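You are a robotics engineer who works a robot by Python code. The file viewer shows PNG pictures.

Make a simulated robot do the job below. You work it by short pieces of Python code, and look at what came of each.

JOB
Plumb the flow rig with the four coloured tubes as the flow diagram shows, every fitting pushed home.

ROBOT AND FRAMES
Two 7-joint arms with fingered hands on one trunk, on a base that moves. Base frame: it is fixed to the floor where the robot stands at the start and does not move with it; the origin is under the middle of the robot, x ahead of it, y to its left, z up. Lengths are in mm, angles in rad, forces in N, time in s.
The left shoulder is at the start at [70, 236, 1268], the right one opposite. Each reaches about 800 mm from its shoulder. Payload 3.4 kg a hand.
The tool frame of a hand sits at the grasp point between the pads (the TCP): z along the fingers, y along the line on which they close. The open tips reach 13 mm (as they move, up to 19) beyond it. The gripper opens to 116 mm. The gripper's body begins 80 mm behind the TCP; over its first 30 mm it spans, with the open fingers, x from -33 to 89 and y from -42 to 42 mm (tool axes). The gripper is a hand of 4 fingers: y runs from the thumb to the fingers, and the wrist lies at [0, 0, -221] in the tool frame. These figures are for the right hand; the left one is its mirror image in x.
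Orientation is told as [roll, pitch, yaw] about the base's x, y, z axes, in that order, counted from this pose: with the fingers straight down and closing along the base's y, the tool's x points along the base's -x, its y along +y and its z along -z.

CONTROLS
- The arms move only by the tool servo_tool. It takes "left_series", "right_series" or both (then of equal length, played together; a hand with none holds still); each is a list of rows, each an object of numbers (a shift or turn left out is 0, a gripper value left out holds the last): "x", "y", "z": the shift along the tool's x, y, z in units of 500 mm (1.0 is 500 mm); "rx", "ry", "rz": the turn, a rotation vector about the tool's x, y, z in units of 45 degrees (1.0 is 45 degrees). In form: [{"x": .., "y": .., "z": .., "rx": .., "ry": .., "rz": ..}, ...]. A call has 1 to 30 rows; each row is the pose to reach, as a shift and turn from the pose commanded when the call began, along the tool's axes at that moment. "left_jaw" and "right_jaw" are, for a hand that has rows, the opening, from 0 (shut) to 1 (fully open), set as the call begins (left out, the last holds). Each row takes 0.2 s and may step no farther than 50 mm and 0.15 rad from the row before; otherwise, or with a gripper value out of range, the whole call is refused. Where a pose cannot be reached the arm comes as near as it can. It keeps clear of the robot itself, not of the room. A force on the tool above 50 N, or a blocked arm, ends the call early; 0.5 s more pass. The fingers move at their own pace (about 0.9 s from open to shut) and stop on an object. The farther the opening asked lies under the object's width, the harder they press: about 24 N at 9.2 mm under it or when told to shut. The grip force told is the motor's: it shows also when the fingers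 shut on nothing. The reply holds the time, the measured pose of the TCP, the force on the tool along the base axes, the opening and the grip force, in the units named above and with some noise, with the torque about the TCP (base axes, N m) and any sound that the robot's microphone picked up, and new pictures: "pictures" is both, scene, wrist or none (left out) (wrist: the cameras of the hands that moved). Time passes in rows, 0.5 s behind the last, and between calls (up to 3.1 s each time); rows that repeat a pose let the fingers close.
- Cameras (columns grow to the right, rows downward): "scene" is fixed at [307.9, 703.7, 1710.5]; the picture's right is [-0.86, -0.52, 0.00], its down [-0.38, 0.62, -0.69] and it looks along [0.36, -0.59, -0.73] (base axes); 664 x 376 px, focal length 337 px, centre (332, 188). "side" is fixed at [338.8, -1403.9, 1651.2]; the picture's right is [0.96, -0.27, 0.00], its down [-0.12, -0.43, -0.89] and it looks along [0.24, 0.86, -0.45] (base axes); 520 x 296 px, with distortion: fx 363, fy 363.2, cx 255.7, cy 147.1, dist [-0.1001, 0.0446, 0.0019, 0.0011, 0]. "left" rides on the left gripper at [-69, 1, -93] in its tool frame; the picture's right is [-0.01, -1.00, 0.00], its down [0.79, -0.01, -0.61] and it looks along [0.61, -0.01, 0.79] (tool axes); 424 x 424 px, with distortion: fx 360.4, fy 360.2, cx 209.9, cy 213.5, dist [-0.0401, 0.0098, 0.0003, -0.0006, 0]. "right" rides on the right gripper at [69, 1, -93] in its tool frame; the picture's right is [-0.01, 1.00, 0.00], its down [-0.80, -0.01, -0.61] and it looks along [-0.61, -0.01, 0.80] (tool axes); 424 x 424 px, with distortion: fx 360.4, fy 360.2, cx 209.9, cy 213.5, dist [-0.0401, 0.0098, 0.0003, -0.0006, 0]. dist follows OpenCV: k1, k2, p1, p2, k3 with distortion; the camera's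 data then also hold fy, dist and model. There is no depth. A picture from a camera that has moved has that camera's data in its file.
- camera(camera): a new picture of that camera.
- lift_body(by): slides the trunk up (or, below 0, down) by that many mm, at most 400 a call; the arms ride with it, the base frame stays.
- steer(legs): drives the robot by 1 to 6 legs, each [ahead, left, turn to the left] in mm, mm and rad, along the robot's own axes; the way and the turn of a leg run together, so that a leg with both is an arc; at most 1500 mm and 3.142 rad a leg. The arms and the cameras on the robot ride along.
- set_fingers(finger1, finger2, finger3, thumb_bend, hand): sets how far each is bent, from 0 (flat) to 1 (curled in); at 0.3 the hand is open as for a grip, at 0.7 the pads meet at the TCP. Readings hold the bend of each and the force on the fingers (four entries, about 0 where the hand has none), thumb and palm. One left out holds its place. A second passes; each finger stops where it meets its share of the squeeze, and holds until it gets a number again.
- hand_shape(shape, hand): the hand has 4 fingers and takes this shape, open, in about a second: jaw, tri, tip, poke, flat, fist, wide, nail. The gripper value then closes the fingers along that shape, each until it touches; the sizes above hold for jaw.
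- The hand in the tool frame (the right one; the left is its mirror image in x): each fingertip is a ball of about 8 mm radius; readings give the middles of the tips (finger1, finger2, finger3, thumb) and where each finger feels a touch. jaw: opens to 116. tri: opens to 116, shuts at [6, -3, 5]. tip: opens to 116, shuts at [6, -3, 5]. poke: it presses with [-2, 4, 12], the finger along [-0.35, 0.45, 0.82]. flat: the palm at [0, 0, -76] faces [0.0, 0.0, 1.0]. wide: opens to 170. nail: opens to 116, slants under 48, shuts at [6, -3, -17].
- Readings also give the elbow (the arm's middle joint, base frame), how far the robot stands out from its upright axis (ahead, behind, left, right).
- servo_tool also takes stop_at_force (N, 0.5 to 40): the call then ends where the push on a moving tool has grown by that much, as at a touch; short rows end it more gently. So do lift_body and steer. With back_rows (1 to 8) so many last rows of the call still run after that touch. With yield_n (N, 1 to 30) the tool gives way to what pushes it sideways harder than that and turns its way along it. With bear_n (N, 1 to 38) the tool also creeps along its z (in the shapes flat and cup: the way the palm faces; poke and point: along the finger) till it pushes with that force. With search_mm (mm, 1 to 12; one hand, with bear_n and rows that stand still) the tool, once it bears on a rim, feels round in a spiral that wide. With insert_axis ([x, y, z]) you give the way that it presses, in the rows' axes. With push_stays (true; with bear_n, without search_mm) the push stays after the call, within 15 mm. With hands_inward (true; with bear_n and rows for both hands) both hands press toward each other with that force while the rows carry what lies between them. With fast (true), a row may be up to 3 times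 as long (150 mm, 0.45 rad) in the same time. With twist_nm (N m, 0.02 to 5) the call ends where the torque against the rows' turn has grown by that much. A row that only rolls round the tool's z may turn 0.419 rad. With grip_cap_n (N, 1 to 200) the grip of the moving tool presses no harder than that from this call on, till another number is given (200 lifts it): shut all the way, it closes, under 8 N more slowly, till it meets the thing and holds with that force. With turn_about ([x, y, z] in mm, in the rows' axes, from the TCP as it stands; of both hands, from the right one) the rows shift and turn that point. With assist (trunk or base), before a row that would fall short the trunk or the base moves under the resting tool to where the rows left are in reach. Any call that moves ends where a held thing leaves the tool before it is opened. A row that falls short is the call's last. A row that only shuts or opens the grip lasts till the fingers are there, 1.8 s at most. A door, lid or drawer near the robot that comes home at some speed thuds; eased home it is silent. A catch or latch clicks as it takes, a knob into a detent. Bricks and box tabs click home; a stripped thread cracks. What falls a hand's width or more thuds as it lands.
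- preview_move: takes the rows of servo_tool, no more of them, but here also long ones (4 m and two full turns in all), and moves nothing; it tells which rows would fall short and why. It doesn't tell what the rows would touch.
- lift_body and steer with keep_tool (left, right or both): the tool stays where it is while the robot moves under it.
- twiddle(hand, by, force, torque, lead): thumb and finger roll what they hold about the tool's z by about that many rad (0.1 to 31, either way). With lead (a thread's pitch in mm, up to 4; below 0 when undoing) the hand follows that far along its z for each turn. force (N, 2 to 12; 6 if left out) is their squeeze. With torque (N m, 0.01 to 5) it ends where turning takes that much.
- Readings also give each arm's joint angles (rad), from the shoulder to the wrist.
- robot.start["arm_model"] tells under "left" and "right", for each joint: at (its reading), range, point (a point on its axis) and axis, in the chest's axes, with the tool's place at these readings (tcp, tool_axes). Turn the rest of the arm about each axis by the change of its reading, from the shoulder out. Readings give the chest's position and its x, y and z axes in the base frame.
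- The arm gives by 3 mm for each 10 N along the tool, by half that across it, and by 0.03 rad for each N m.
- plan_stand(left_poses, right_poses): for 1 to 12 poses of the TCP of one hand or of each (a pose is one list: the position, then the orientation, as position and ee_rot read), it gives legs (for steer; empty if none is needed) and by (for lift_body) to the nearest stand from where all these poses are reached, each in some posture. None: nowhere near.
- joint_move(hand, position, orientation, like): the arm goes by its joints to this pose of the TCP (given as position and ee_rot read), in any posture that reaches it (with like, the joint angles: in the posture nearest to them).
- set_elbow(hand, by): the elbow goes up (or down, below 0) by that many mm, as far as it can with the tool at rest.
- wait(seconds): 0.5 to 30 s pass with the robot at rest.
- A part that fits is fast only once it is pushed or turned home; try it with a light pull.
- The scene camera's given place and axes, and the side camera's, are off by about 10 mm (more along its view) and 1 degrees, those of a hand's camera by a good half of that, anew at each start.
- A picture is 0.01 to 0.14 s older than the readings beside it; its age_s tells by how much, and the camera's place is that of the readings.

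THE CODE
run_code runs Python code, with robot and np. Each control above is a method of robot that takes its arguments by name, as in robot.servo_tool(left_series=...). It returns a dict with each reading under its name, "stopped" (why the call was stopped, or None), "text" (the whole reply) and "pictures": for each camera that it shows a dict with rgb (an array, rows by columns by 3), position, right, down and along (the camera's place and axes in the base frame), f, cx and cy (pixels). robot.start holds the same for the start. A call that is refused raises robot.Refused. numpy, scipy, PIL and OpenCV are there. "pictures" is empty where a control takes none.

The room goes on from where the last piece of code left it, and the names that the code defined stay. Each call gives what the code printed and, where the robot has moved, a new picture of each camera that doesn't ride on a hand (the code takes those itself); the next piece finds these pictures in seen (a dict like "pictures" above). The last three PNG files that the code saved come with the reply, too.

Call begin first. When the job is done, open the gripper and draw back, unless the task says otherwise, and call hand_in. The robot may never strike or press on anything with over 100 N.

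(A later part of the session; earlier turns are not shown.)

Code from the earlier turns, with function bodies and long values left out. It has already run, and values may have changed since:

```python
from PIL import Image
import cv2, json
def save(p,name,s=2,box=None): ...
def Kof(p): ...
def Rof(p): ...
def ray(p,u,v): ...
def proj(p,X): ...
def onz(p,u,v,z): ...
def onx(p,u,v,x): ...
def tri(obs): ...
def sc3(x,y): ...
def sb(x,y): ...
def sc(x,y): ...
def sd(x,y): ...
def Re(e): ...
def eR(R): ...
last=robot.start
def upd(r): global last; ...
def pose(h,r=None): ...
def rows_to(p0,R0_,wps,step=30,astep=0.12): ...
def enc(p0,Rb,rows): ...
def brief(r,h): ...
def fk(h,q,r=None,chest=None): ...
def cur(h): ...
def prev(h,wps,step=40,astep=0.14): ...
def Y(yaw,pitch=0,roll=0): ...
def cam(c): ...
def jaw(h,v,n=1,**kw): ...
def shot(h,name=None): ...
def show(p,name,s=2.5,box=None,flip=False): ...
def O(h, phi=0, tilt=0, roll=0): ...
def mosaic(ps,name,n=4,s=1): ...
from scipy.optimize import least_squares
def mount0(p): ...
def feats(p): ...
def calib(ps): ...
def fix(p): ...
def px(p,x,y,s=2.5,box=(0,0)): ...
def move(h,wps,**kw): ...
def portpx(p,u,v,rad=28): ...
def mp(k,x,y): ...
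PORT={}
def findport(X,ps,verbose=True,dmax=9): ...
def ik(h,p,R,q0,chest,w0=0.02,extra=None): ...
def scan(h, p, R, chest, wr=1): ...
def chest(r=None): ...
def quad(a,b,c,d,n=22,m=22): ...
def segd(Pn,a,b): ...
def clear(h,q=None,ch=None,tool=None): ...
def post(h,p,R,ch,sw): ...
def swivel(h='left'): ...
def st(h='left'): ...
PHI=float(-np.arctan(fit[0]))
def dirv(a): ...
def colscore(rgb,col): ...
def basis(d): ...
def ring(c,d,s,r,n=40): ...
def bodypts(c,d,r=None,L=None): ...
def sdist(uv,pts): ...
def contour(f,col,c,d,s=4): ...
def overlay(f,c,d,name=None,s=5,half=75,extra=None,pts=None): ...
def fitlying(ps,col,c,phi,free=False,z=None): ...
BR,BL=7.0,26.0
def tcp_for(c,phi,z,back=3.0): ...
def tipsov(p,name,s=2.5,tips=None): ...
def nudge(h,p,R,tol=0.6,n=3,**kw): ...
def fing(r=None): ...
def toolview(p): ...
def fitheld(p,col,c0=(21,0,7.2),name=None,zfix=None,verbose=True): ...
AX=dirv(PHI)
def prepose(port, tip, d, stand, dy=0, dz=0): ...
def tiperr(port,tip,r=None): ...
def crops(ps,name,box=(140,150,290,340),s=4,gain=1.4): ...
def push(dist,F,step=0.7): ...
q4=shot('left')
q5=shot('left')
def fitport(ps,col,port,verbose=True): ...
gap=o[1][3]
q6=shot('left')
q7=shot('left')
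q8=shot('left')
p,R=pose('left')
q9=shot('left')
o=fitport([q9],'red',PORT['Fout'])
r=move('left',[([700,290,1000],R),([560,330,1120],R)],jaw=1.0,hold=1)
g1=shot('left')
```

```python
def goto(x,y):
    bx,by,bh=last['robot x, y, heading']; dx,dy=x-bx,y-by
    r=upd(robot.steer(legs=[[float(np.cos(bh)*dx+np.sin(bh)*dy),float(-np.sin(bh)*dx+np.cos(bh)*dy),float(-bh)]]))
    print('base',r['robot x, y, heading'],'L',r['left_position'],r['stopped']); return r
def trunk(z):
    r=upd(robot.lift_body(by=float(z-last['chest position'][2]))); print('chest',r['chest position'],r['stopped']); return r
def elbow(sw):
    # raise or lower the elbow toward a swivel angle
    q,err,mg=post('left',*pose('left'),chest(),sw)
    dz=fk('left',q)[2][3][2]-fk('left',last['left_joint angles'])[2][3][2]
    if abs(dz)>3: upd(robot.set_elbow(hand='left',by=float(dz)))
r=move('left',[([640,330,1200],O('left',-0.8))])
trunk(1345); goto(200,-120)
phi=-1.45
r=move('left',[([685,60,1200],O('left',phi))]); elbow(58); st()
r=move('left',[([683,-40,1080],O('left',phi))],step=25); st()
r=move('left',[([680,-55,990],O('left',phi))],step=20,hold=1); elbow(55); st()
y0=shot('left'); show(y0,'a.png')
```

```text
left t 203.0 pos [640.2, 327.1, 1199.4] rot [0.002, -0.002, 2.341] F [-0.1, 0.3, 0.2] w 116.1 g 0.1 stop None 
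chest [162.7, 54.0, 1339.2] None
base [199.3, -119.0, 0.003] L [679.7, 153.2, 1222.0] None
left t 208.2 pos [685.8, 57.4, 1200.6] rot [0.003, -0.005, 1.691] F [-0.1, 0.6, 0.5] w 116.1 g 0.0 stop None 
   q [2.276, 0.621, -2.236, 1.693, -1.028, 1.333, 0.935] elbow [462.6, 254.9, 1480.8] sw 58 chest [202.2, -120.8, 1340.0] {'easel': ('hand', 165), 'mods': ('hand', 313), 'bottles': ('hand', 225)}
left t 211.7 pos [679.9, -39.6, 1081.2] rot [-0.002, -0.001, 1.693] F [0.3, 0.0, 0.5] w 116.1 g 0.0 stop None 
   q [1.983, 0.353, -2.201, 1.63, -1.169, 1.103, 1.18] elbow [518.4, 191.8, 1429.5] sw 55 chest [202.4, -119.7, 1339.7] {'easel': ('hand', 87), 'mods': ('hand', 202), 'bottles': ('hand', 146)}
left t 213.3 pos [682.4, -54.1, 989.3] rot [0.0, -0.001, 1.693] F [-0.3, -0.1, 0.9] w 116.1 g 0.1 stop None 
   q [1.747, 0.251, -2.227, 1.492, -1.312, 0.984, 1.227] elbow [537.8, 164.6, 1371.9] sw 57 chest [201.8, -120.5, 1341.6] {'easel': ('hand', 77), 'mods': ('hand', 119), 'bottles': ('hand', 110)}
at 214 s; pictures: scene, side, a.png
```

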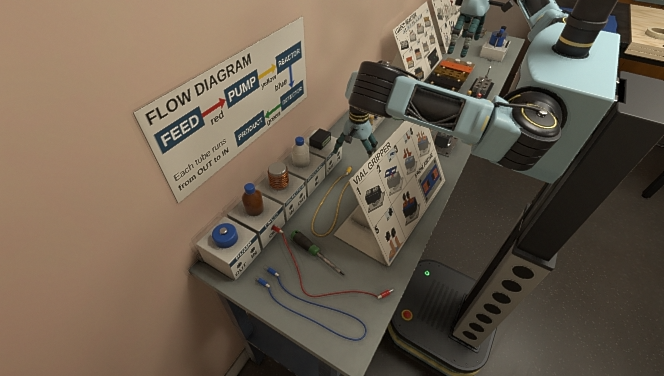

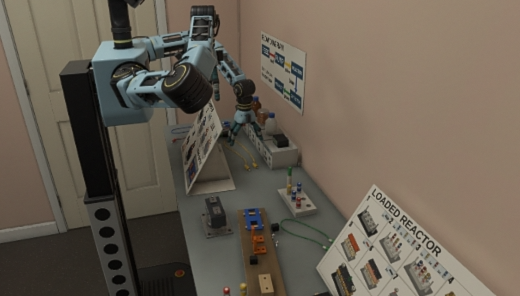

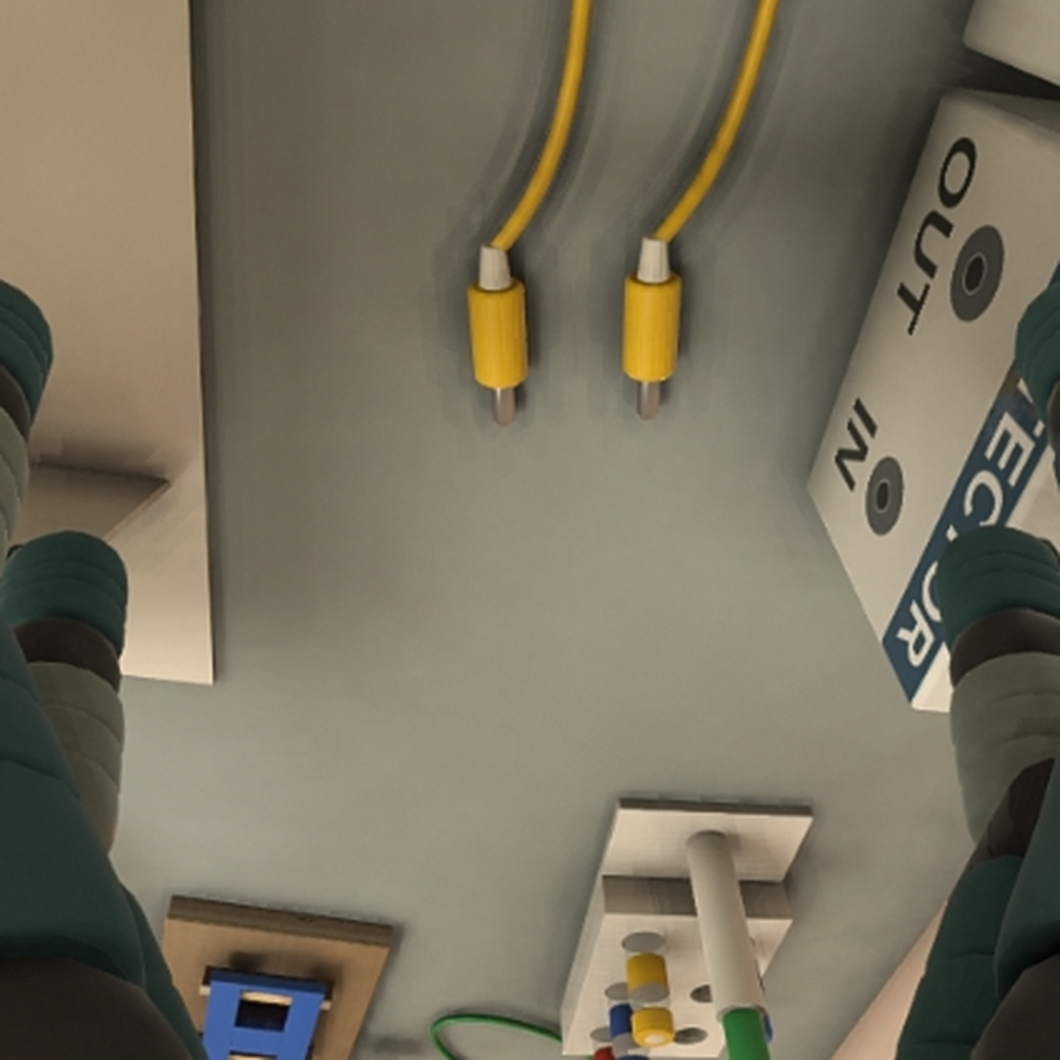

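```python
ZA=866.3; TILT=-0.04
def grasp_pose(c,phi,dz,back=2.0,tilt=TILT):
    R=O('left',phi,tilt); b=np.array([c[0],c[1],ZA+2.2+dz])-dirv(phi)*back
    return b-R@np.array([19,0,5.]),R
def hover(col,c,phi,dzs=(35,12),op=27,minc=8,tilt=TILT):
    global HS
    HS=[]
    for i,dz in enumerate(dzs):
        r=move('left',[grasp_pose(c,phi,dz,tilt=tilt)],jaw=op/116 if i==0 else None,hold=2,step=12); st()
        if r['stopped'] or min(v[1] for v in clear('left').values())<minc: print('HALT'); return c,phi
        s=shot('left'); HS.append(s); c,phi,_,_=fitlying([s],col,c,phi,z=ZA)
    return c,phi
c,ph,_,_=fitlying([y0],'yellow',onz(*px(y0,497,335),ZA),-1.45,z=ZA)
cy1,phy1,_,_=fitlying([y0],'yellow',onz(*px(y0,651,327),ZA),-1.45,z=ZA)
r=jaw('left',27/116,3)
c,ph=hover('yellow',c,ph,dzs=(65,35,14))
tipsov(HS[-1],'a.png')
```

```text
fit [680.2 -89.3 866.3] phi -1.402 r 7.00 L 26.00 med 0.33
fit [719.1 -82.6 866.3] phi -1.394 r 7.00 L 26.00 med 0.43
left t 218.6 pos [676.0, -68.7, 938.2] rot [0.004, -0.035, 1.736] F [-0.1, -0.5, 0.6] w 26.0 g 0.0 stop None 
   q [1.592, 0.176, -2.197, 1.368, -1.414, 1.004, 1.304] elbow [542.0, 141.9, 1327.2] sw 61 chest [203.3, -121.9, 1339.6] {'easel': ('fore', 65), 'mods': ('hand', 84), 'bottles': ('cam', 117)}
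fit [679.8 -90.5 866.3] phi -1.404 r 7.00 L 26.00 med 0.45
left t 220.1 pos [677.1, -70.3, 908.6] rot [0.005, -0.037, 1.733] F [-0.4, 0.4, 0.6] w 26.0 g 0.1 stop None 
   q [1.518, 0.138, -2.211, 1.283, -1.429, 0.972, 1.283] elbow [541.3, 130.9, 1307.9] sw 61 chest [203.4, -122.3, 1339.6] {'easel': ('fore', 49), 'mods': ('hand', 66), 'bottles': ('cam', 117)}
fit [680.7 -92.  866.3] phi -1.401 r 7.00 L 26.00 med 0.34
left t 221.7 pos [676.1, -71.2, 887.4] rot [-0.002, -0.042, 1.744] F [-0.6, 0.5, -0.5] w 26.0 g 0.1 stop None 
   q [1.464, 0.108, -2.227, 1.22, -1.449, 0.946, 1.285] elbow [540.0, 122.2, 1293.1] sw 61 chest [203.3, -122.1, 1339.6] {'easel': ('fore', 35), 'mods': ('hand', 57), 'bottles': ('cam', 119)}
fit [679.2 -90.9 866.3] phi -1.393 r 7.00 L 26.00 med 0.48
at 222 s; pictures: scene, side, a.png
```

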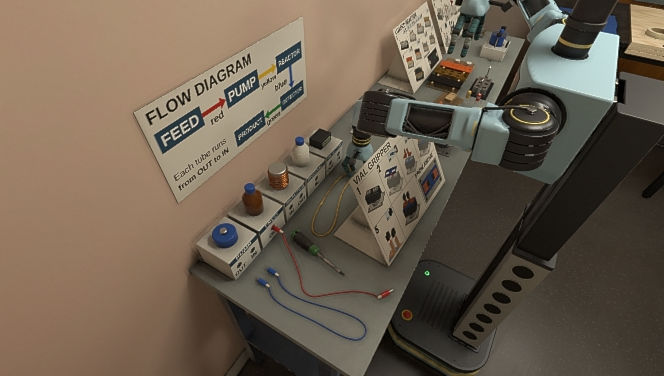

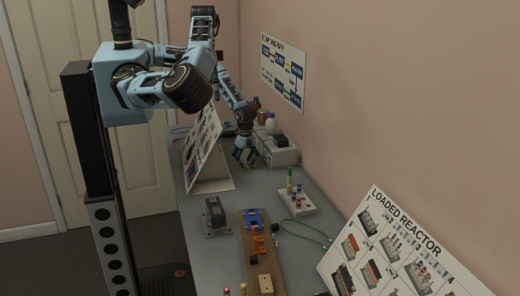

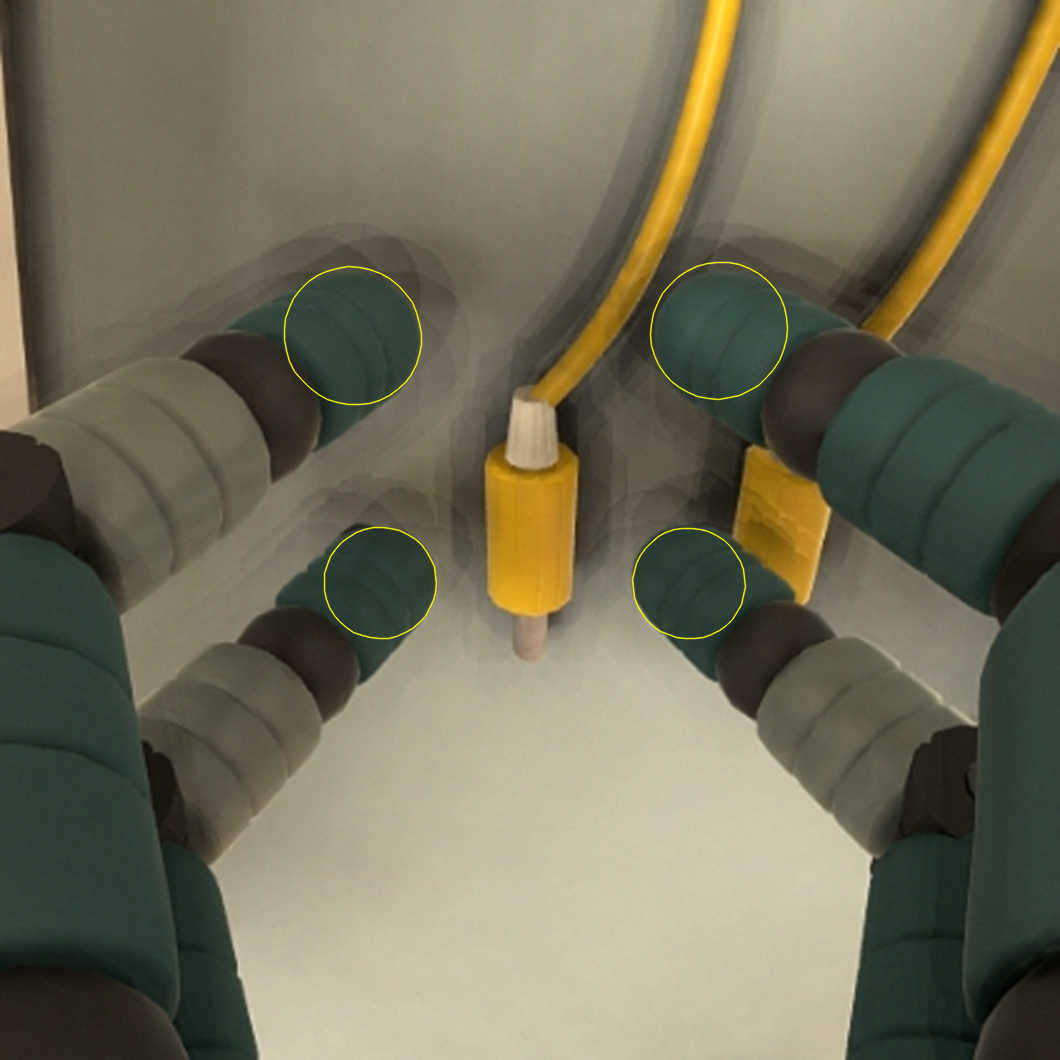

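```python
def down(col,c,phi,tilt=TILT):
    r=move('left',[grasp_pose(c,phi,-5,tilt=tilt)],step=1.5,stop_at_force=3.5,quiet=True); brief(r,'left'); fing(); st()
    s=shot('left'); cc,d=fitheld(s,col,c0=(21,0,7.2)); return s
def pinch(pre=1.2,b=0.78):
    r=upd(robot.servo_tool(left_series=[dict(z=pre/500)]*2))
    r=upd(robot.set_fingers(hand='left',finger2=b,finger3=b)); fing()
    return shot('left')
def lift(col,h=25):
    p,R=pose('left'); r=move('left',[(p+[0,0,h],R)],step=5,hold=2); fing()
    s=shot('left'); fitheld(s,col); return s
d1=down('yellow',c,ph)
if last['left_position'][2]<877:
    d2=pinch(); d3=lift('yellow'); crops([d1,d2,d3],'a.png',box=(140,130,290,310),s=3,gain=1.1)
```

```text
left t 224.9 pos [676.7, -70.2, 875.7] rot [-0.002, -0.042, 1.744] F [-0.2, 0.1, 0.5] w 26.3 g 0.0 stop stopped in row 11 (left hand): the force on the tool changed by as much as was asked; the commanded pose now lies on the row's line, as far along as the tool got 
   w 26.3 g 0.0 bend [0.6, 0.61, 0.61, 0.61] ff [0.0, 0.2, 0.1, 0.0, 0.0, 0.0] tips [[-18.8, 22.2, 5.4], [18.8, 20.7, 4.6], [19.5, -21.9, 5.0], [-19.2, -21.2, 5.9]] touch None F [-0.2, 0.1, 0.5] None
   q [1.433, 0.096, -2.232, 1.187, -1.457, 0.932, 1.276] elbow [538.0, 121.7, 1286.4] sw 61 chest [203.7, -122.2, 1339.6] {'easel': ('fore', 28), 'mods': ('hand', 55), 'bottles': ('wrist', 119)}
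held centre [24.2 -0.1 11. ] yaw -0.015 pitch(down+) -0.101 tip [51.1 -0.5  8.3] med 0.34
   w 28.3 g 1.8 bend [0.6, 0.66, 0.66, 0.61] ff [0.1, 1.9, 1.5, 0.0, 0.1, 0.0] tips [[-18.8, 22.2, 5.4], [18.5, 13.9, 4.3], [18.8, -13.5, 3.8], [-19.2, -21.2, 5.9]] touch [None, [20.1, 8.3, 8.9], [18.7, -7.5, 7.1], None] F [-0.7, -0.4, 0.0] [-0.13, 0.34, 1.3]
left t 229.1 pos [676.6, -71.4, 895.6] rot [-0.003, -0.042, 1.744] F [0.5, -0.1, -0.5] w 28.3 g 0.0 stop stopped in row 6 (left hand): the held thing left the tool; the commanded pose is now the measured one 
   w 28.3 g 0.0 bend [0.6, 0.68, 0.68, 0.61] ff [0.0, 0.0, 0.1, 0.0, 0.1, 0.0] tips [[-18.8, 22.2, 5.4], [18.5, 12.4, 3.8], [19.4, -10.9, 3.9], [-19.2, -21.2, 5.9]] touch None F [0.5, -0.1, -0.5] None
held centre [23.5 -0.5 28.2] yaw 0.036 pitch(down+) -0.598 tip [46.7  0.3 14.4] med 0.63
at 230 s; pictures: scene, side, a.png
```

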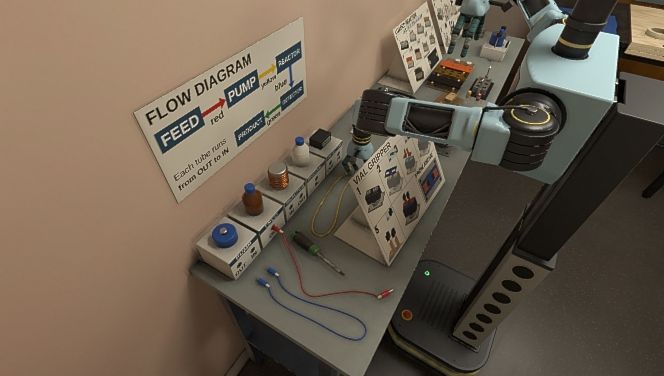

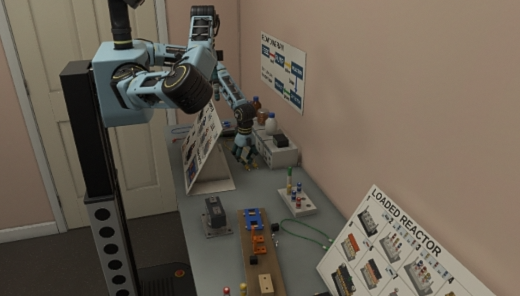

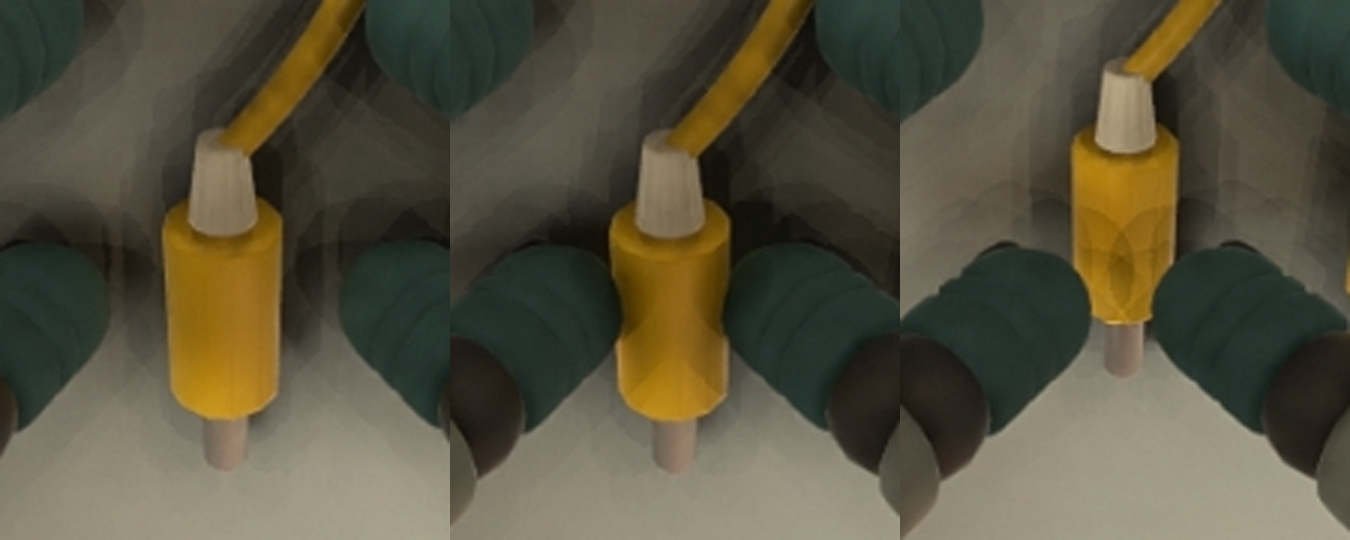

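```python
def diffcheck(name='d.png',camn='scene'):
    a=np.asarray(robot.start['pictures'][camn]['rgb']).astype(int); b=np.asarray(cam(camn)['rgb']).astype(int)
    dd=np.clip(np.abs(cv2.GaussianBlur((a-b).astype(np.float32),(3,3),0)).sum(2)*3,0,255).astype(np.uint8)
    Image.fromarray(dd).resize((dd.shape[1]*2,dd.shape[0]*2)).save(name)
def down(col,c,phi,tilt=TILT,Fz=2.0):
    r=move('left',[grasp_pose(c,phi,2,tilt=tilt)],step=3,hold=2,quiet=True)
    for i in range(9):
        mf=r.get('left_mean force') or r['left_contact_force']
        print('   z',r['left_position'][2],'F',mf,'ff',r['left_finger forces'][:5],r.get('left_touch'))
        if mf[2]>Fz or r['stopped'] or r['left_position'][2]<870.5: break
        r=upd(robot.servo_tool(left_series=[dict(z=0.9/500)]*4))
    st(); s=shot('left'); cc,d=fitheld(s,col,c0=(21,0,7.2)); return s
def pinch(b=0.78):
    r=upd(robot.set_fingers(hand='left',finger2=b,finger3=b)); fing()
    return shot('left')
r=jaw('left',27/116,3)
c,ph=hover('yellow',c,ph,dzs=(12,))
d1=down('yellow',c,ph)
diffcheck('b.png'); tipsov(d1,'a.png')
```

```text
left t 231.0 pos [675.7, -68.1, 884.6] rot [-0.003, -0.042, 1.744] F [-0.5, -0.4, 0.9] w 26.3 g 0.1 stop None 
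   q [1.461, 0.115, -2.227, 1.23, -1.461, 0.942, 1.292] elbow [539.8, 123.8, 1291.9] sw 61 chest [203.4, -122.2, 1339.6] {'easel': ('fore', 33), 'mods': ('hand', 58), 'bottles': ('cam', 120)}
fit [681.  -89.9 866.3] phi -1.386 r 7.00 L 26.00 med 0.67
   z 877.4 F [-0.14, 0.24, 0.38] ff [0.0, 0.1, 0.0, 0.1, 0.0] None
   z 876.4 F [0.1, 0.19, -0.23] ff [0.1, 0.1, 0.0, 0.0, 0.0] None
   z 875.7 F [-0.01, -0.21, 0.14] ff [0.0, 0.0, 0.0, 0.0, 0.1] None
   z 875.4 F [0.3, 0.74, 1.04] ff [0.0, 1.0, 0.1, 0.1, 0.1] [None, [22.7, 23.3, 14.0], None, None]
   z 875.5 F [0.3, -0.43, 3.3] ff [0.0, 1.6, 1.6, 0.0, 0.0] [None, [23.0, 22.9, 13.9], [22.5, -22.9, 14.2], None]
   q [1.424, 0.099, -2.225, 1.176, -1.456, 0.932, 1.278] elbow [538.4, 120.0, 1287.1] sw 62 chest [202.9, -122.4, 1339.7] {'easel': ('fore', 27), 'mods': ('hand', 54), 'bottles': ('wrist', 117)}
held centre [24.4 -0.1 10.1] yaw -0.000 pitch(down+) -0.101 tip [51.3 -0.1  7.4] med 0.31
at 237 s; pictures: scene, side, b.png, a.png
```

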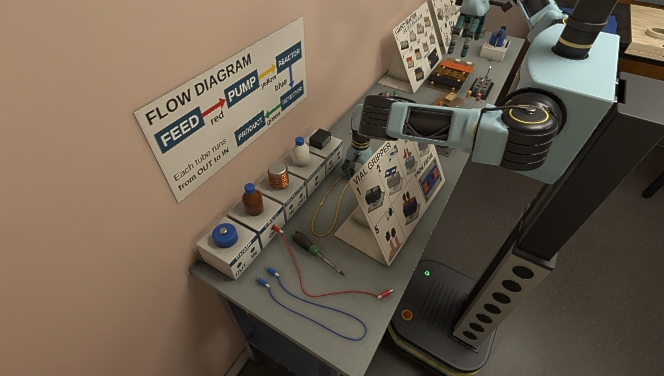

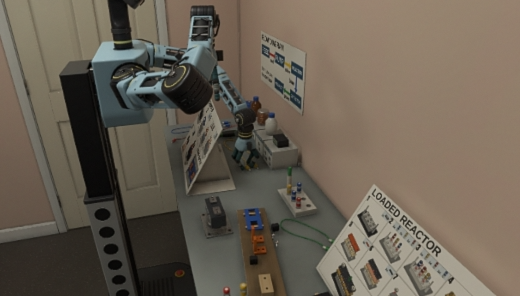

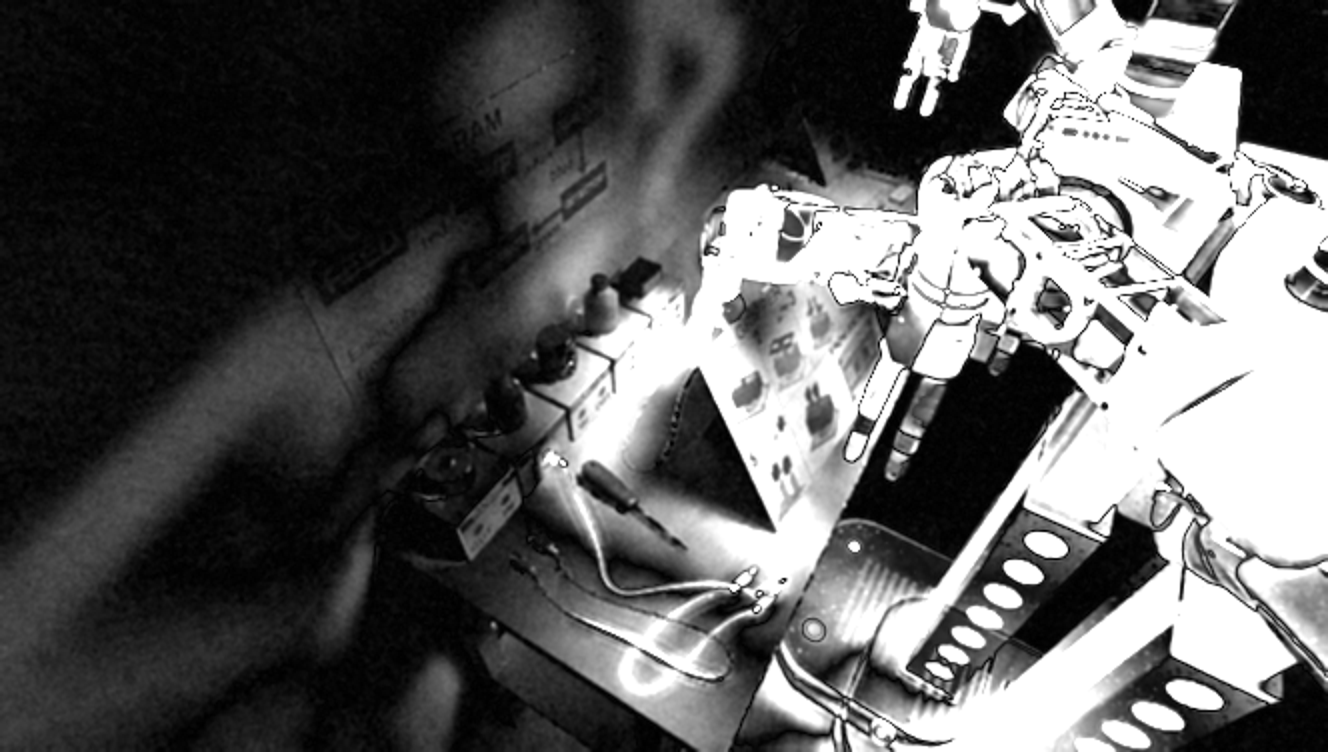

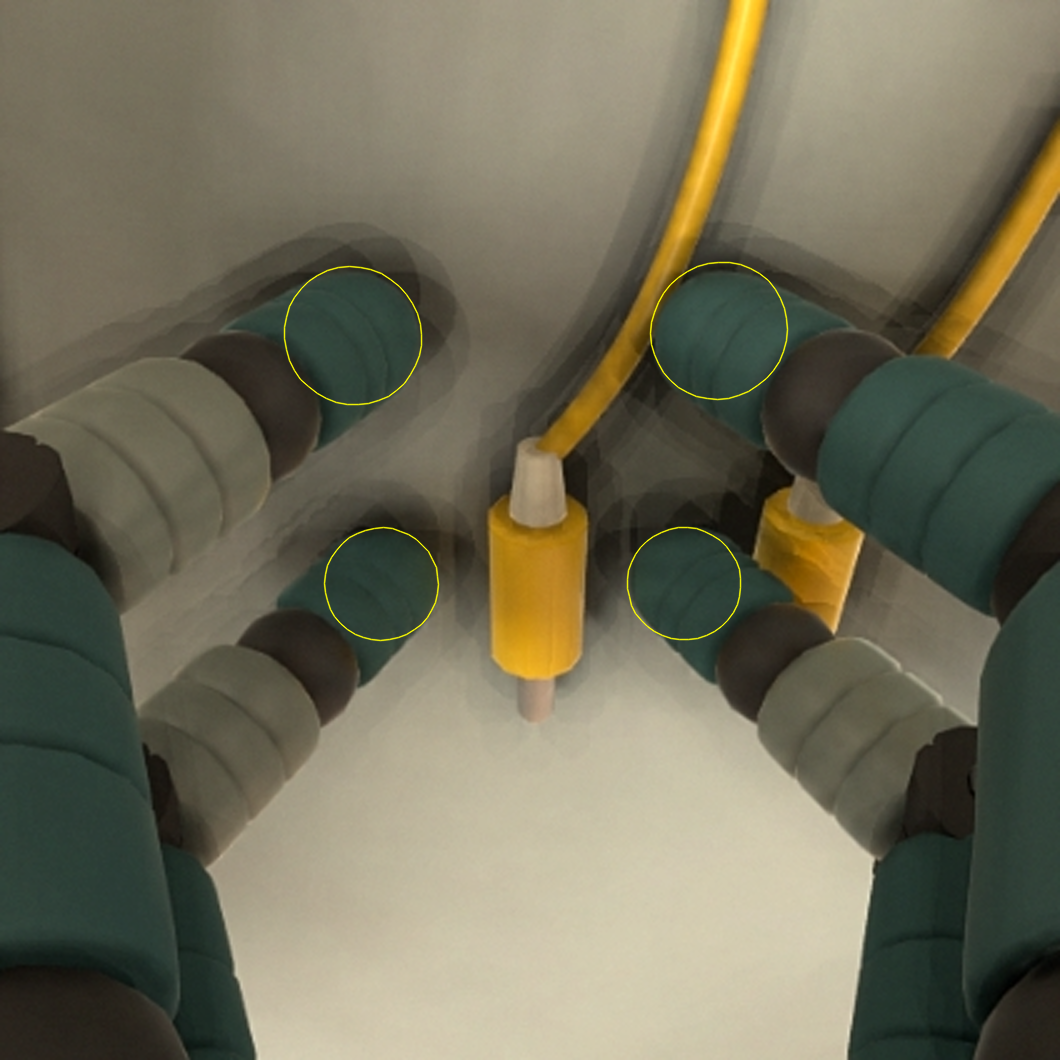

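```python
def ease():
    for i in range(5):
        mf=last.get('left_mean force') or last['left_contact_force']
        if max(last['left_finger forces'][:5])<0.35 and i>0: break
        r=upd(robot.servo_tool(left_series=[dict(z=-max(0.4,0.3*mf[2]+0.1)/500)]*4))
        print('   z',r['left_position'][2],'F',r.get('left_mean force'),'ff',r['left_finger forces'][:5])
def pinch(b=0.78):
    for i in range(3):
        r=upd(robot.set_fingers(hand='left',finger2=b,finger3=b)); fing()
        if min(r['left_finger forces'][1:3])>5: break
    return shot('left')
ease(); d2=pinch(); crops([d1,d2],'a.png',box=(140,130,290,310),s=4,gain=1.1)
```

```text
z 875.5 F [0.04, 0.99, 2.76] ff [0.0, 0.4, 2.0, 0.1, 0.0]
   z 875.8 F [-0.05, 0.04, 0.6] ff [0.0, 0.1, 0.0, 0.0, 0.0]
   w 28.5 g 6.3 bend [0.6, 0.68, 0.68, 0.61] ff [0.1, 6.4, 6.5, 0.0, 0.0, 0.0] tips [[-18.8, 22.2, 5.4], [18.7, 12.7, 2.0], [18.7, -11.3, 2.8], [-19.2, -21.2, 5.9]] touch [None, [19.0, 6.2, 3.1], [19.4, -5.8, 4.8], None] F [0.6, 0.4, -0.1] [-0.01, 0.2, 0.04]
at 241 s; pictures: scene, side, a.png
```

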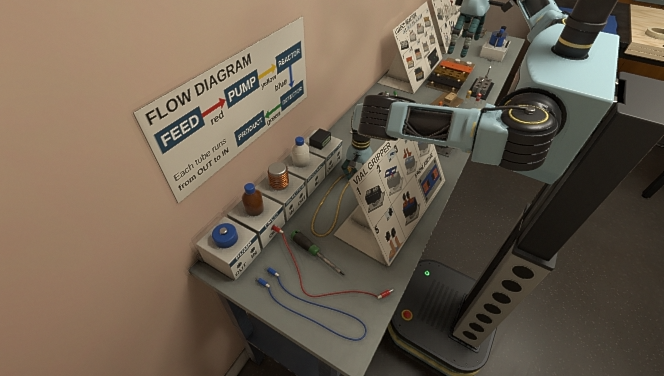

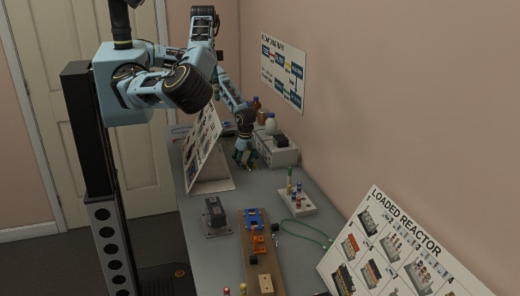

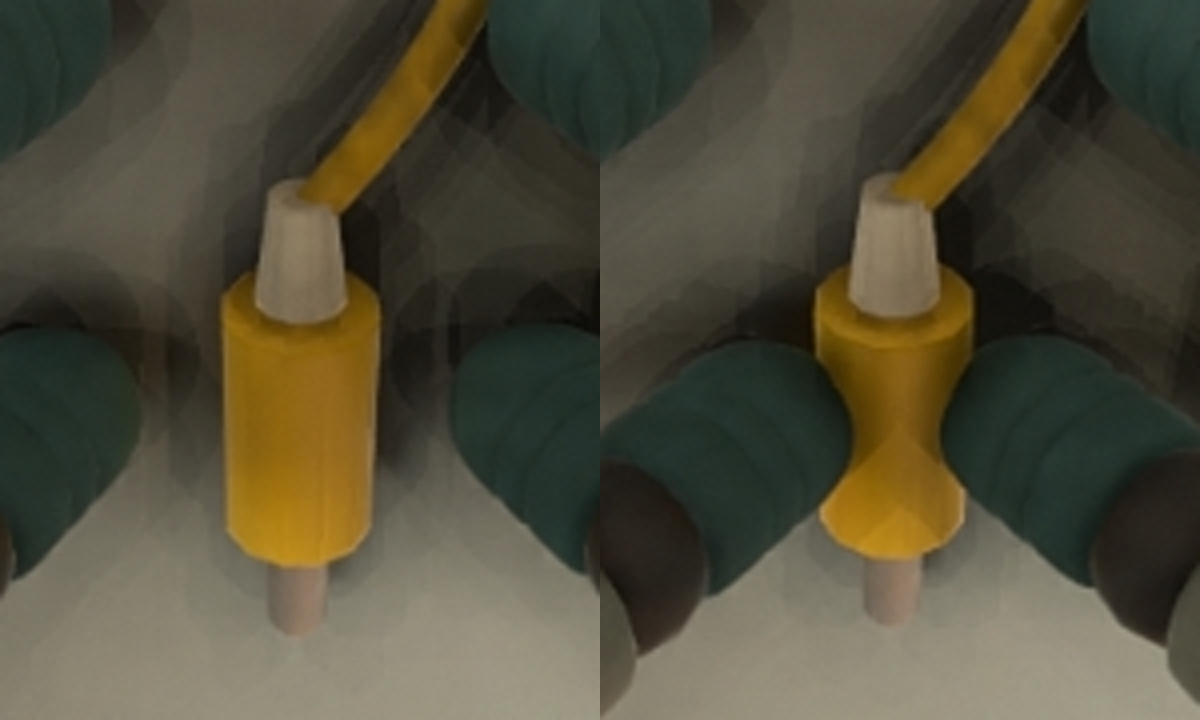

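```python
d3=lift('yellow')
r=move('left',[([680,-55,960],O('left',ph,TILT))],step=10); fing()
r=move('left',[([680,60,1020],O('left',-1.6,TILT))],step=15,hold=1); fing(); st()
d4=shot('left')
if not r['stopped']:
    r=move('left',[([675,190,1050],O('left',-2.0,TILT))],step=15,hold=1); fing(); st()
d5=shot('left'); mosaic([d4,d5],'a.png',2,1.6)
```

```text
left t 242.2 pos [678.0, -69.5, 900.3] rot [-0.002, -0.04, 1.756] F [0.4, -0.7, -0.8] w 28.5 g 6.5 stop None 
   w 28.5 g 6.5 bend [0.6, 0.68, 0.68, 0.61] ff [0.0, 6.5, 6.5, 0.1, 0.0, 0.1] tips [[-18.8, 22.2, 5.4], [18.7, 12.7, 2.0], [18.7, -11.3, 2.8], [-19.2, -21.2, 5.9]] touch [None, [18.8, 5.7, 4.8], [19.0, -6.0, 4.7], None] F [0.4, -0.7, -0.8] [-0.16, -0.26, 0.42]
held centre [21.6  0.5  8.1] yaw 0.004 pitch(down+) -0.026 tip [48.6  0.6  7.4] med 0.39
left t 244.7 pos [678.8, -56.1, 959.2] rot [-0.002, -0.04, 1.756] F [-0.1, 0.0, -1.0] w 28.5 g 6.7 stop None 
   w 28.5 g 6.7 bend [0.6, 0.69, 0.68, 0.61] ff [0.1, 6.4, 6.4, 0.0, 0.1, 0.1] tips [[-18.8, 22.2, 5.4], [18.7, 12.7, 2.0], [18.7, -11.3, 2.8], [-19.2, -21.2, 5.9]] touch [None, [18.7, 5.7, 3.3], [18.8, -5.5, 4.6], None] F [-0.1, 0.0, -1.0] None
left t 247.2 pos [679.9, 60.9, 1018.9] rot [0.004, -0.033, 1.547] F [-0.6, 0.3, -0.6] w 28.5 g 6.1 stop None 
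   w 28.5 g 6.1 bend [0.6, 0.69, 0.68, 0.61] ff [0.0, 6.2, 6.4, 0.0, 0.0, 0.0] tips [[-18.8, 22.2, 5.4], [19.5, 11.3, 1.5], [18.7, -11.3, 2.8], [-19.2, -21.2, 5.9]] touch [None, [19.6, 6.4, 3.9], [19.0, -6.1, 5.1], None] F [-0.6, 0.3, -0.6] None
   q [1.822, 0.627, -2.213, 1.7, -1.431, 1.091, 0.951] elbow [499.4, 257.5, 1385.5] sw 63 chest [202.2, -120.0, 1343.5] {'easel': ('hand', 69), 'mods': ('hand', 146), 'bottles': ('hand', 92)}
left t 250.7 pos [676.4, 190.7, 1050.2] rot [0.003, -0.04, 1.142] F [0.6, -0.2, -0.7] w 28.5 g 6.2 stop None 
   w 28.5 g 6.2 bend [0.6, 0.69, 0.69, 0.61] ff [0.1, 6.2, 6.1, 0.1, 0.0, 0.1] tips [[-18.8, 22.2, 5.4], [19.5, 11.3, 1.5], [18.7, -11.3, 2.8], [-19.2, -21.2, 5.9]] touch [None, [18.5, 5.6, 4.0], [19.0, -5.8, 4.7], None] F [0.6, -0.2, -0.7] None
   q [1.855, 1.035, -2.135, 1.766, -1.527, 1.244, 0.262] elbow [427.2, 340.4, 1369.2] sw 72 chest [202.4, -117.7, 1341.3] {'easel': ('hand', 60), 'mods': ('hand', 175), 'bottles': ('hand', 112)}
at 251 s; pictures: scene, side, a.png
```

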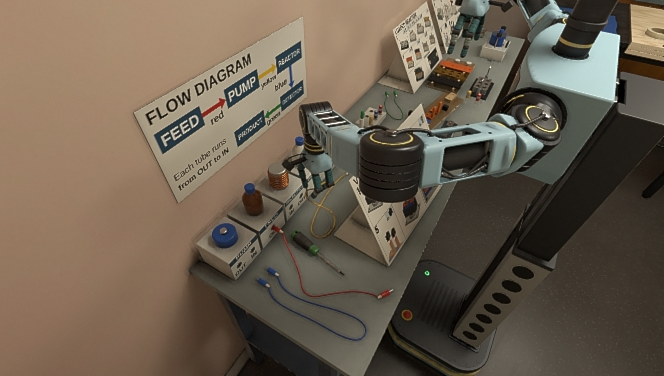

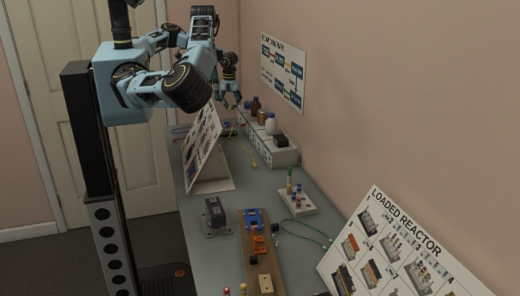

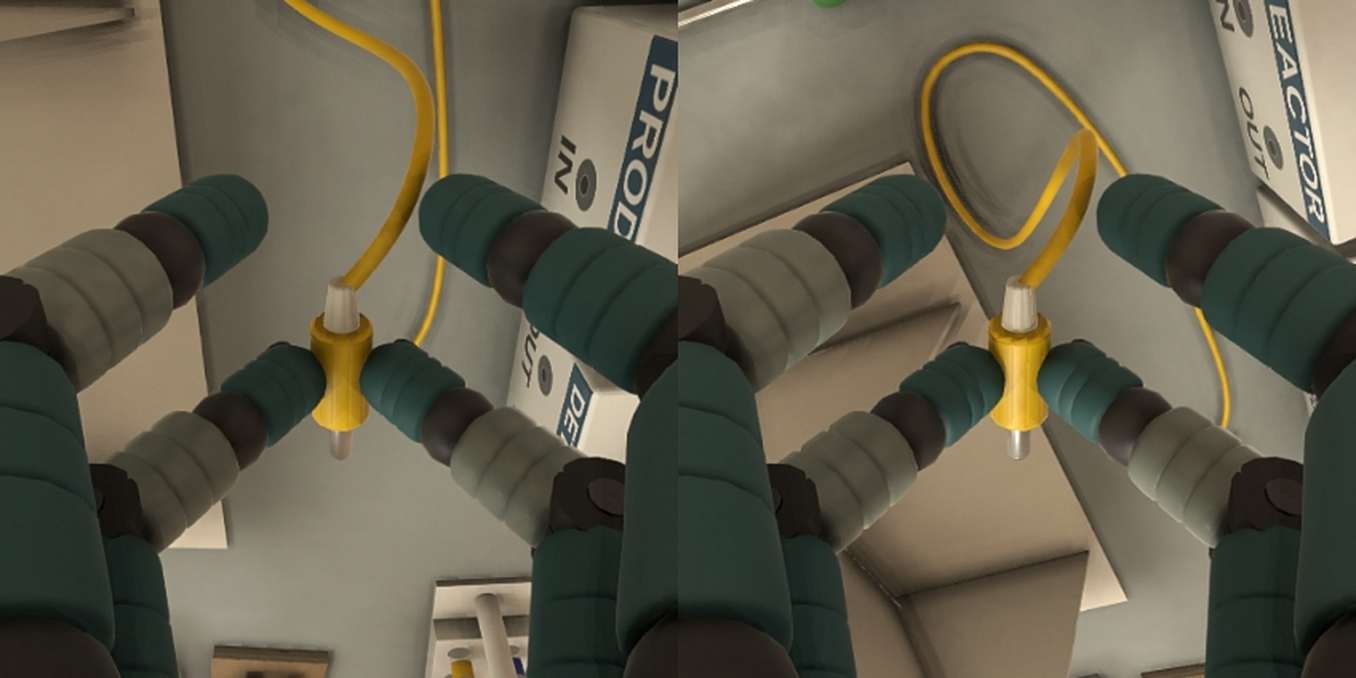

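```python
r=move('left',[([660,280,1060],O('left',-2.5,TILT))],step=15,hold=1); fing(); st()
if not r['stopped']:
    r=move('left',[([560,285,1020],O('left',-3.0,TILT))],step=15,hold=1); fing(); st()
d6=shot('left')
if not r['stopped']:
    r=move('left',[([490,275,940],O('left',-3.1,TILT))],step=12,hold=1); fing(); st()
d7=shot('left'); mosaic([d6,d7],'a.png',2,1.6)
save(cam('scene'),'b.png',4,(230,150,440,340))
```

```text
left t 253.3 pos [658.7, 281.5, 1060.3] rot [-0.002, -0.04, 0.642] F [0.0, -0.8, -0.8] w 28.5 g 6.0 stop None 
   w 28.5 g 6.0 bend [0.6, 0.69, 0.69, 0.61] ff [0.0, 6.2, 6.2, 0.1, 0.0, 0.0] tips [[-18.8, 22.2, 5.4], [19.5, 11.3, 1.5], [18.7, -11.3, 2.8], [-19.2, -21.2, 5.9]] touch [None, [18.2, 5.9, 3.5], [20.0, -6.4, 4.8], None] F [0.0, -0.8, -0.8] None
   q [1.89, 1.285, -2.122, 1.749, -1.564, 1.295, -0.482] elbow [371.5, 371.4, 1357.3] sw 77 chest [202.1, -117.3, 1341.3] {'easel': ('hand', 81), 'mods': ('hand', 192), 'bottles': ('cam', 119)}
left t 255.5 pos [561.0, 282.3, 1019.9] rot [-0.004, -0.04, 0.138] F [-0.3, -0.2, -0.1] w 28.5 g 5.5 stop None 
   w 28.5 g 5.5 bend [0.6, 0.69, 0.69, 0.61] ff [0.0, 6.1, 5.9, 0.1, 0.0, 0.1] tips [[-18.8, 22.2, 5.4], [19.5, 11.3, 1.5], [18.4, -11.0, 2.0], [-19.2, -21.2, 5.9]] touch [None, [19.6, 5.9, 4.1], [18.8, -5.6, 4.9], None] F [-0.3, -0.2, -0.1] None
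   q [1.824, 1.641, -2.142, 2.089, -1.77, 1.269, -0.951] elbow [278.7, 392.1, 1327.4] sw 83 chest [201.7, -118.0, 1339.9] {'easel': ('hand', 47), 'mods': ('cam', 199), 'bottles': ('cam', 158)}
left t 258.4 pos [488.9, 276.0, 940.4] rot [0.003, -0.04, 0.039] F [-0.6, 0.3, -0.2] w 28.5 g 5.5 stop None 
   w 28.5 g 5.5 bend [0.6, 0.69, 0.69, 0.61] ff [0.0, 5.9, 6.1, 0.0, 0.1, 0.0] tips [[-18.8, 22.2, 5.4], [19.5, 11.3, 1.5], [18.4, -11.0, 2.0], [-19.2, -21.2, 5.9]] touch [None, [18.8, 6.3, 4.6], [19.7, -6.2, 4.3], None] F [-0.6, 0.3, -0.2] None
   q [1.611, 1.731, -2.278, 2.18, -2.032, 1.012, -0.944] elbow [250.3, 390.9, 1323.6] sw 73 chest [200.8, -119.0, 1345.9] {'easel': ('hand', 43), 'mods': ('cam', 210), 'bottles': ('cam', 216)}
at 259 s; pictures: scene, side, a.png, b.png
```

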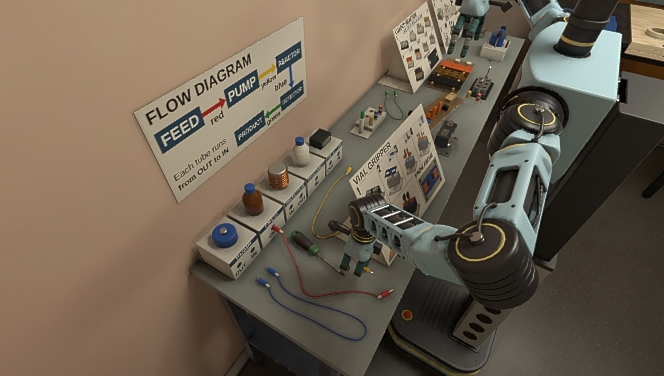

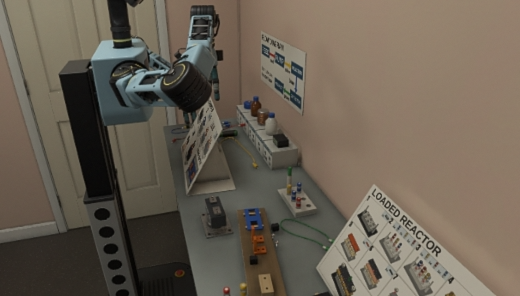

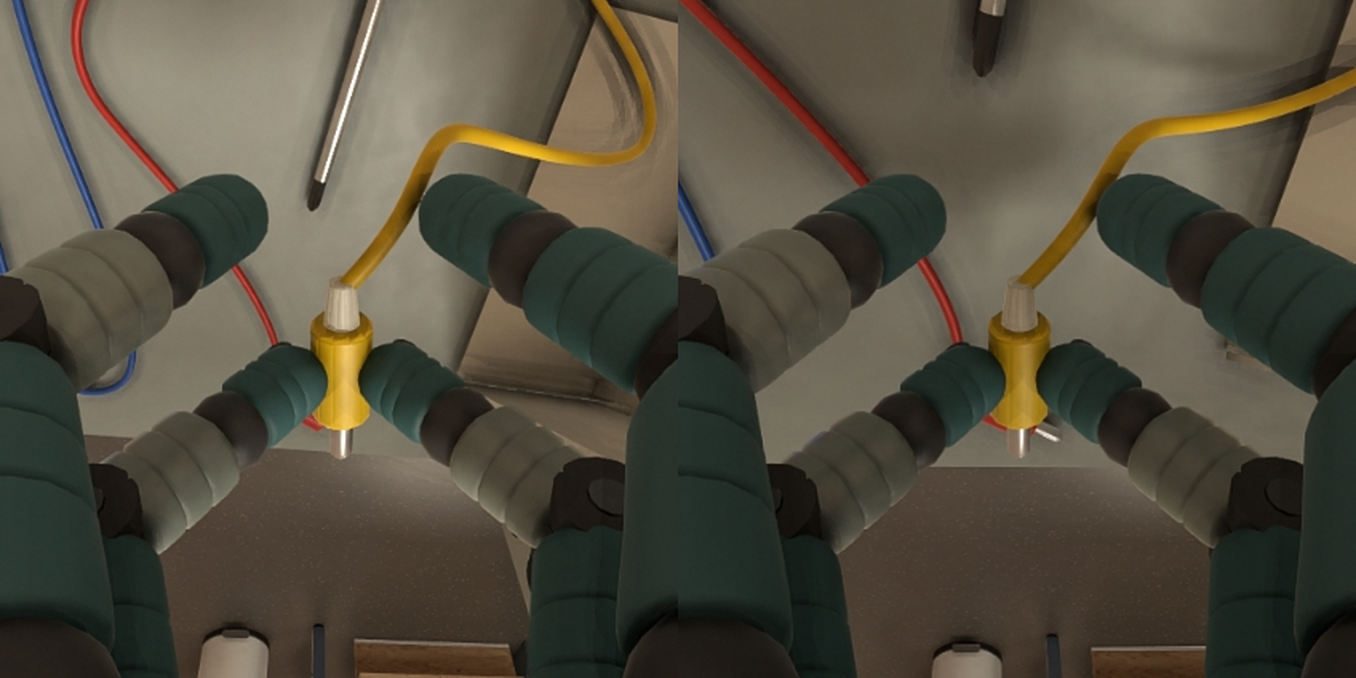

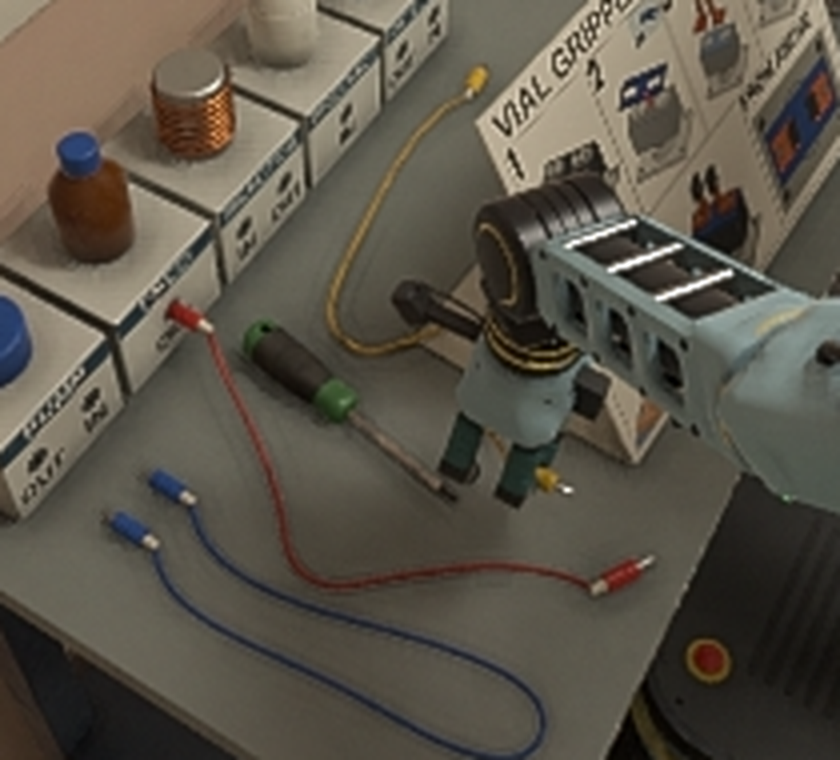

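```python
r=move('left',[([478,272,890],O('left',-3.1,TILT))],step=8,hold=1); st()
r=move('left',[([478,272,870],O('left',-3.1,TILT))],step=1.5,stop_at_force=2.5,quiet=True); brief(r,'left'); fing()
r=upd(robot.set_fingers(hand='left',finger2=0.6,finger3=0.6))
e1=shot('left')
r=move('left',[([480,275,930],O('left',-3.1,TILT))],step=8,hold=1)
e2=shot('left'); mosaic([e1,e2],'a.png',2,1.6)
r=move('left',[([500,300,1100],O('left',-2.6)),([600,280,1200],O('left',-1.5))]); st()
```

```text
left t 260.7 pos [479.4, 273.2, 890.3] rot [0.003, -0.04, 0.039] F [0.6, -0.8, 0.1] w 28.5 g 5.8 stop None 
   q [1.513, 1.588, -2.368, 2.08, -2.124, 0.822, -0.813] elbow [284.5, 391.7, 1321.1] sw 63 chest [201.1, -118.9, 1345.8] {'easel': ('hand', 34), 'mods': ('cam', 203), 'bottles': ('cam', 225)}
left t 263.9 pos [477.4, 270.7, 876.1] rot [0.004, -0.039, 0.046] F [-0.7, 0.1, 0.0] w 28.5 g 5.7 stop stopped in row 13 (left hand): the force on the tool changed by as much as was asked; the commanded pose now lies on the row's line, as far along as the tool got 
   w 28.5 g 5.7 bend [0.6, 0.69, 0.69, 0.61] ff [0.0, 6.2, 6.2, 0.1, 0.1, 0.1] tips [[-18.8, 22.2, 5.4], [19.5, 11.3, 1.5], [18.4, -11.0, 2.0], [-19.2, -21.2, 5.9]] touch [None, [18.5, 6.0, 5.2], [19.2, -6.2, 5.5], None] F [-0.7, 0.1, 0.0] None
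left t 267.4 pos [480.6, 274.9, 928.8] rot [-0.005, -0.044, 0.04] F [-0.8, -0.6, -0.4] w 28.5 g 0.1 stop None 
left t 271.5 pos [600.4, 279.2, 1201.7] rot [0.003, 0.0, 1.641] F [-0.1, 0.4, -0.5] w 28.5 g 0.1 stop None 
   q [1.738, 1.489, -1.504, 1.941, -1.473, 1.782, 0.534] elbow [319.4, 388.8, 1356.6] sw 96 chest [201.5, -119.2, 1347.5] {'easel': ('hand', 152), 'mods': ('hand', 344), 'bottles': ('hand', 271)}
at 272 s; pictures: scene, side, a.png
```

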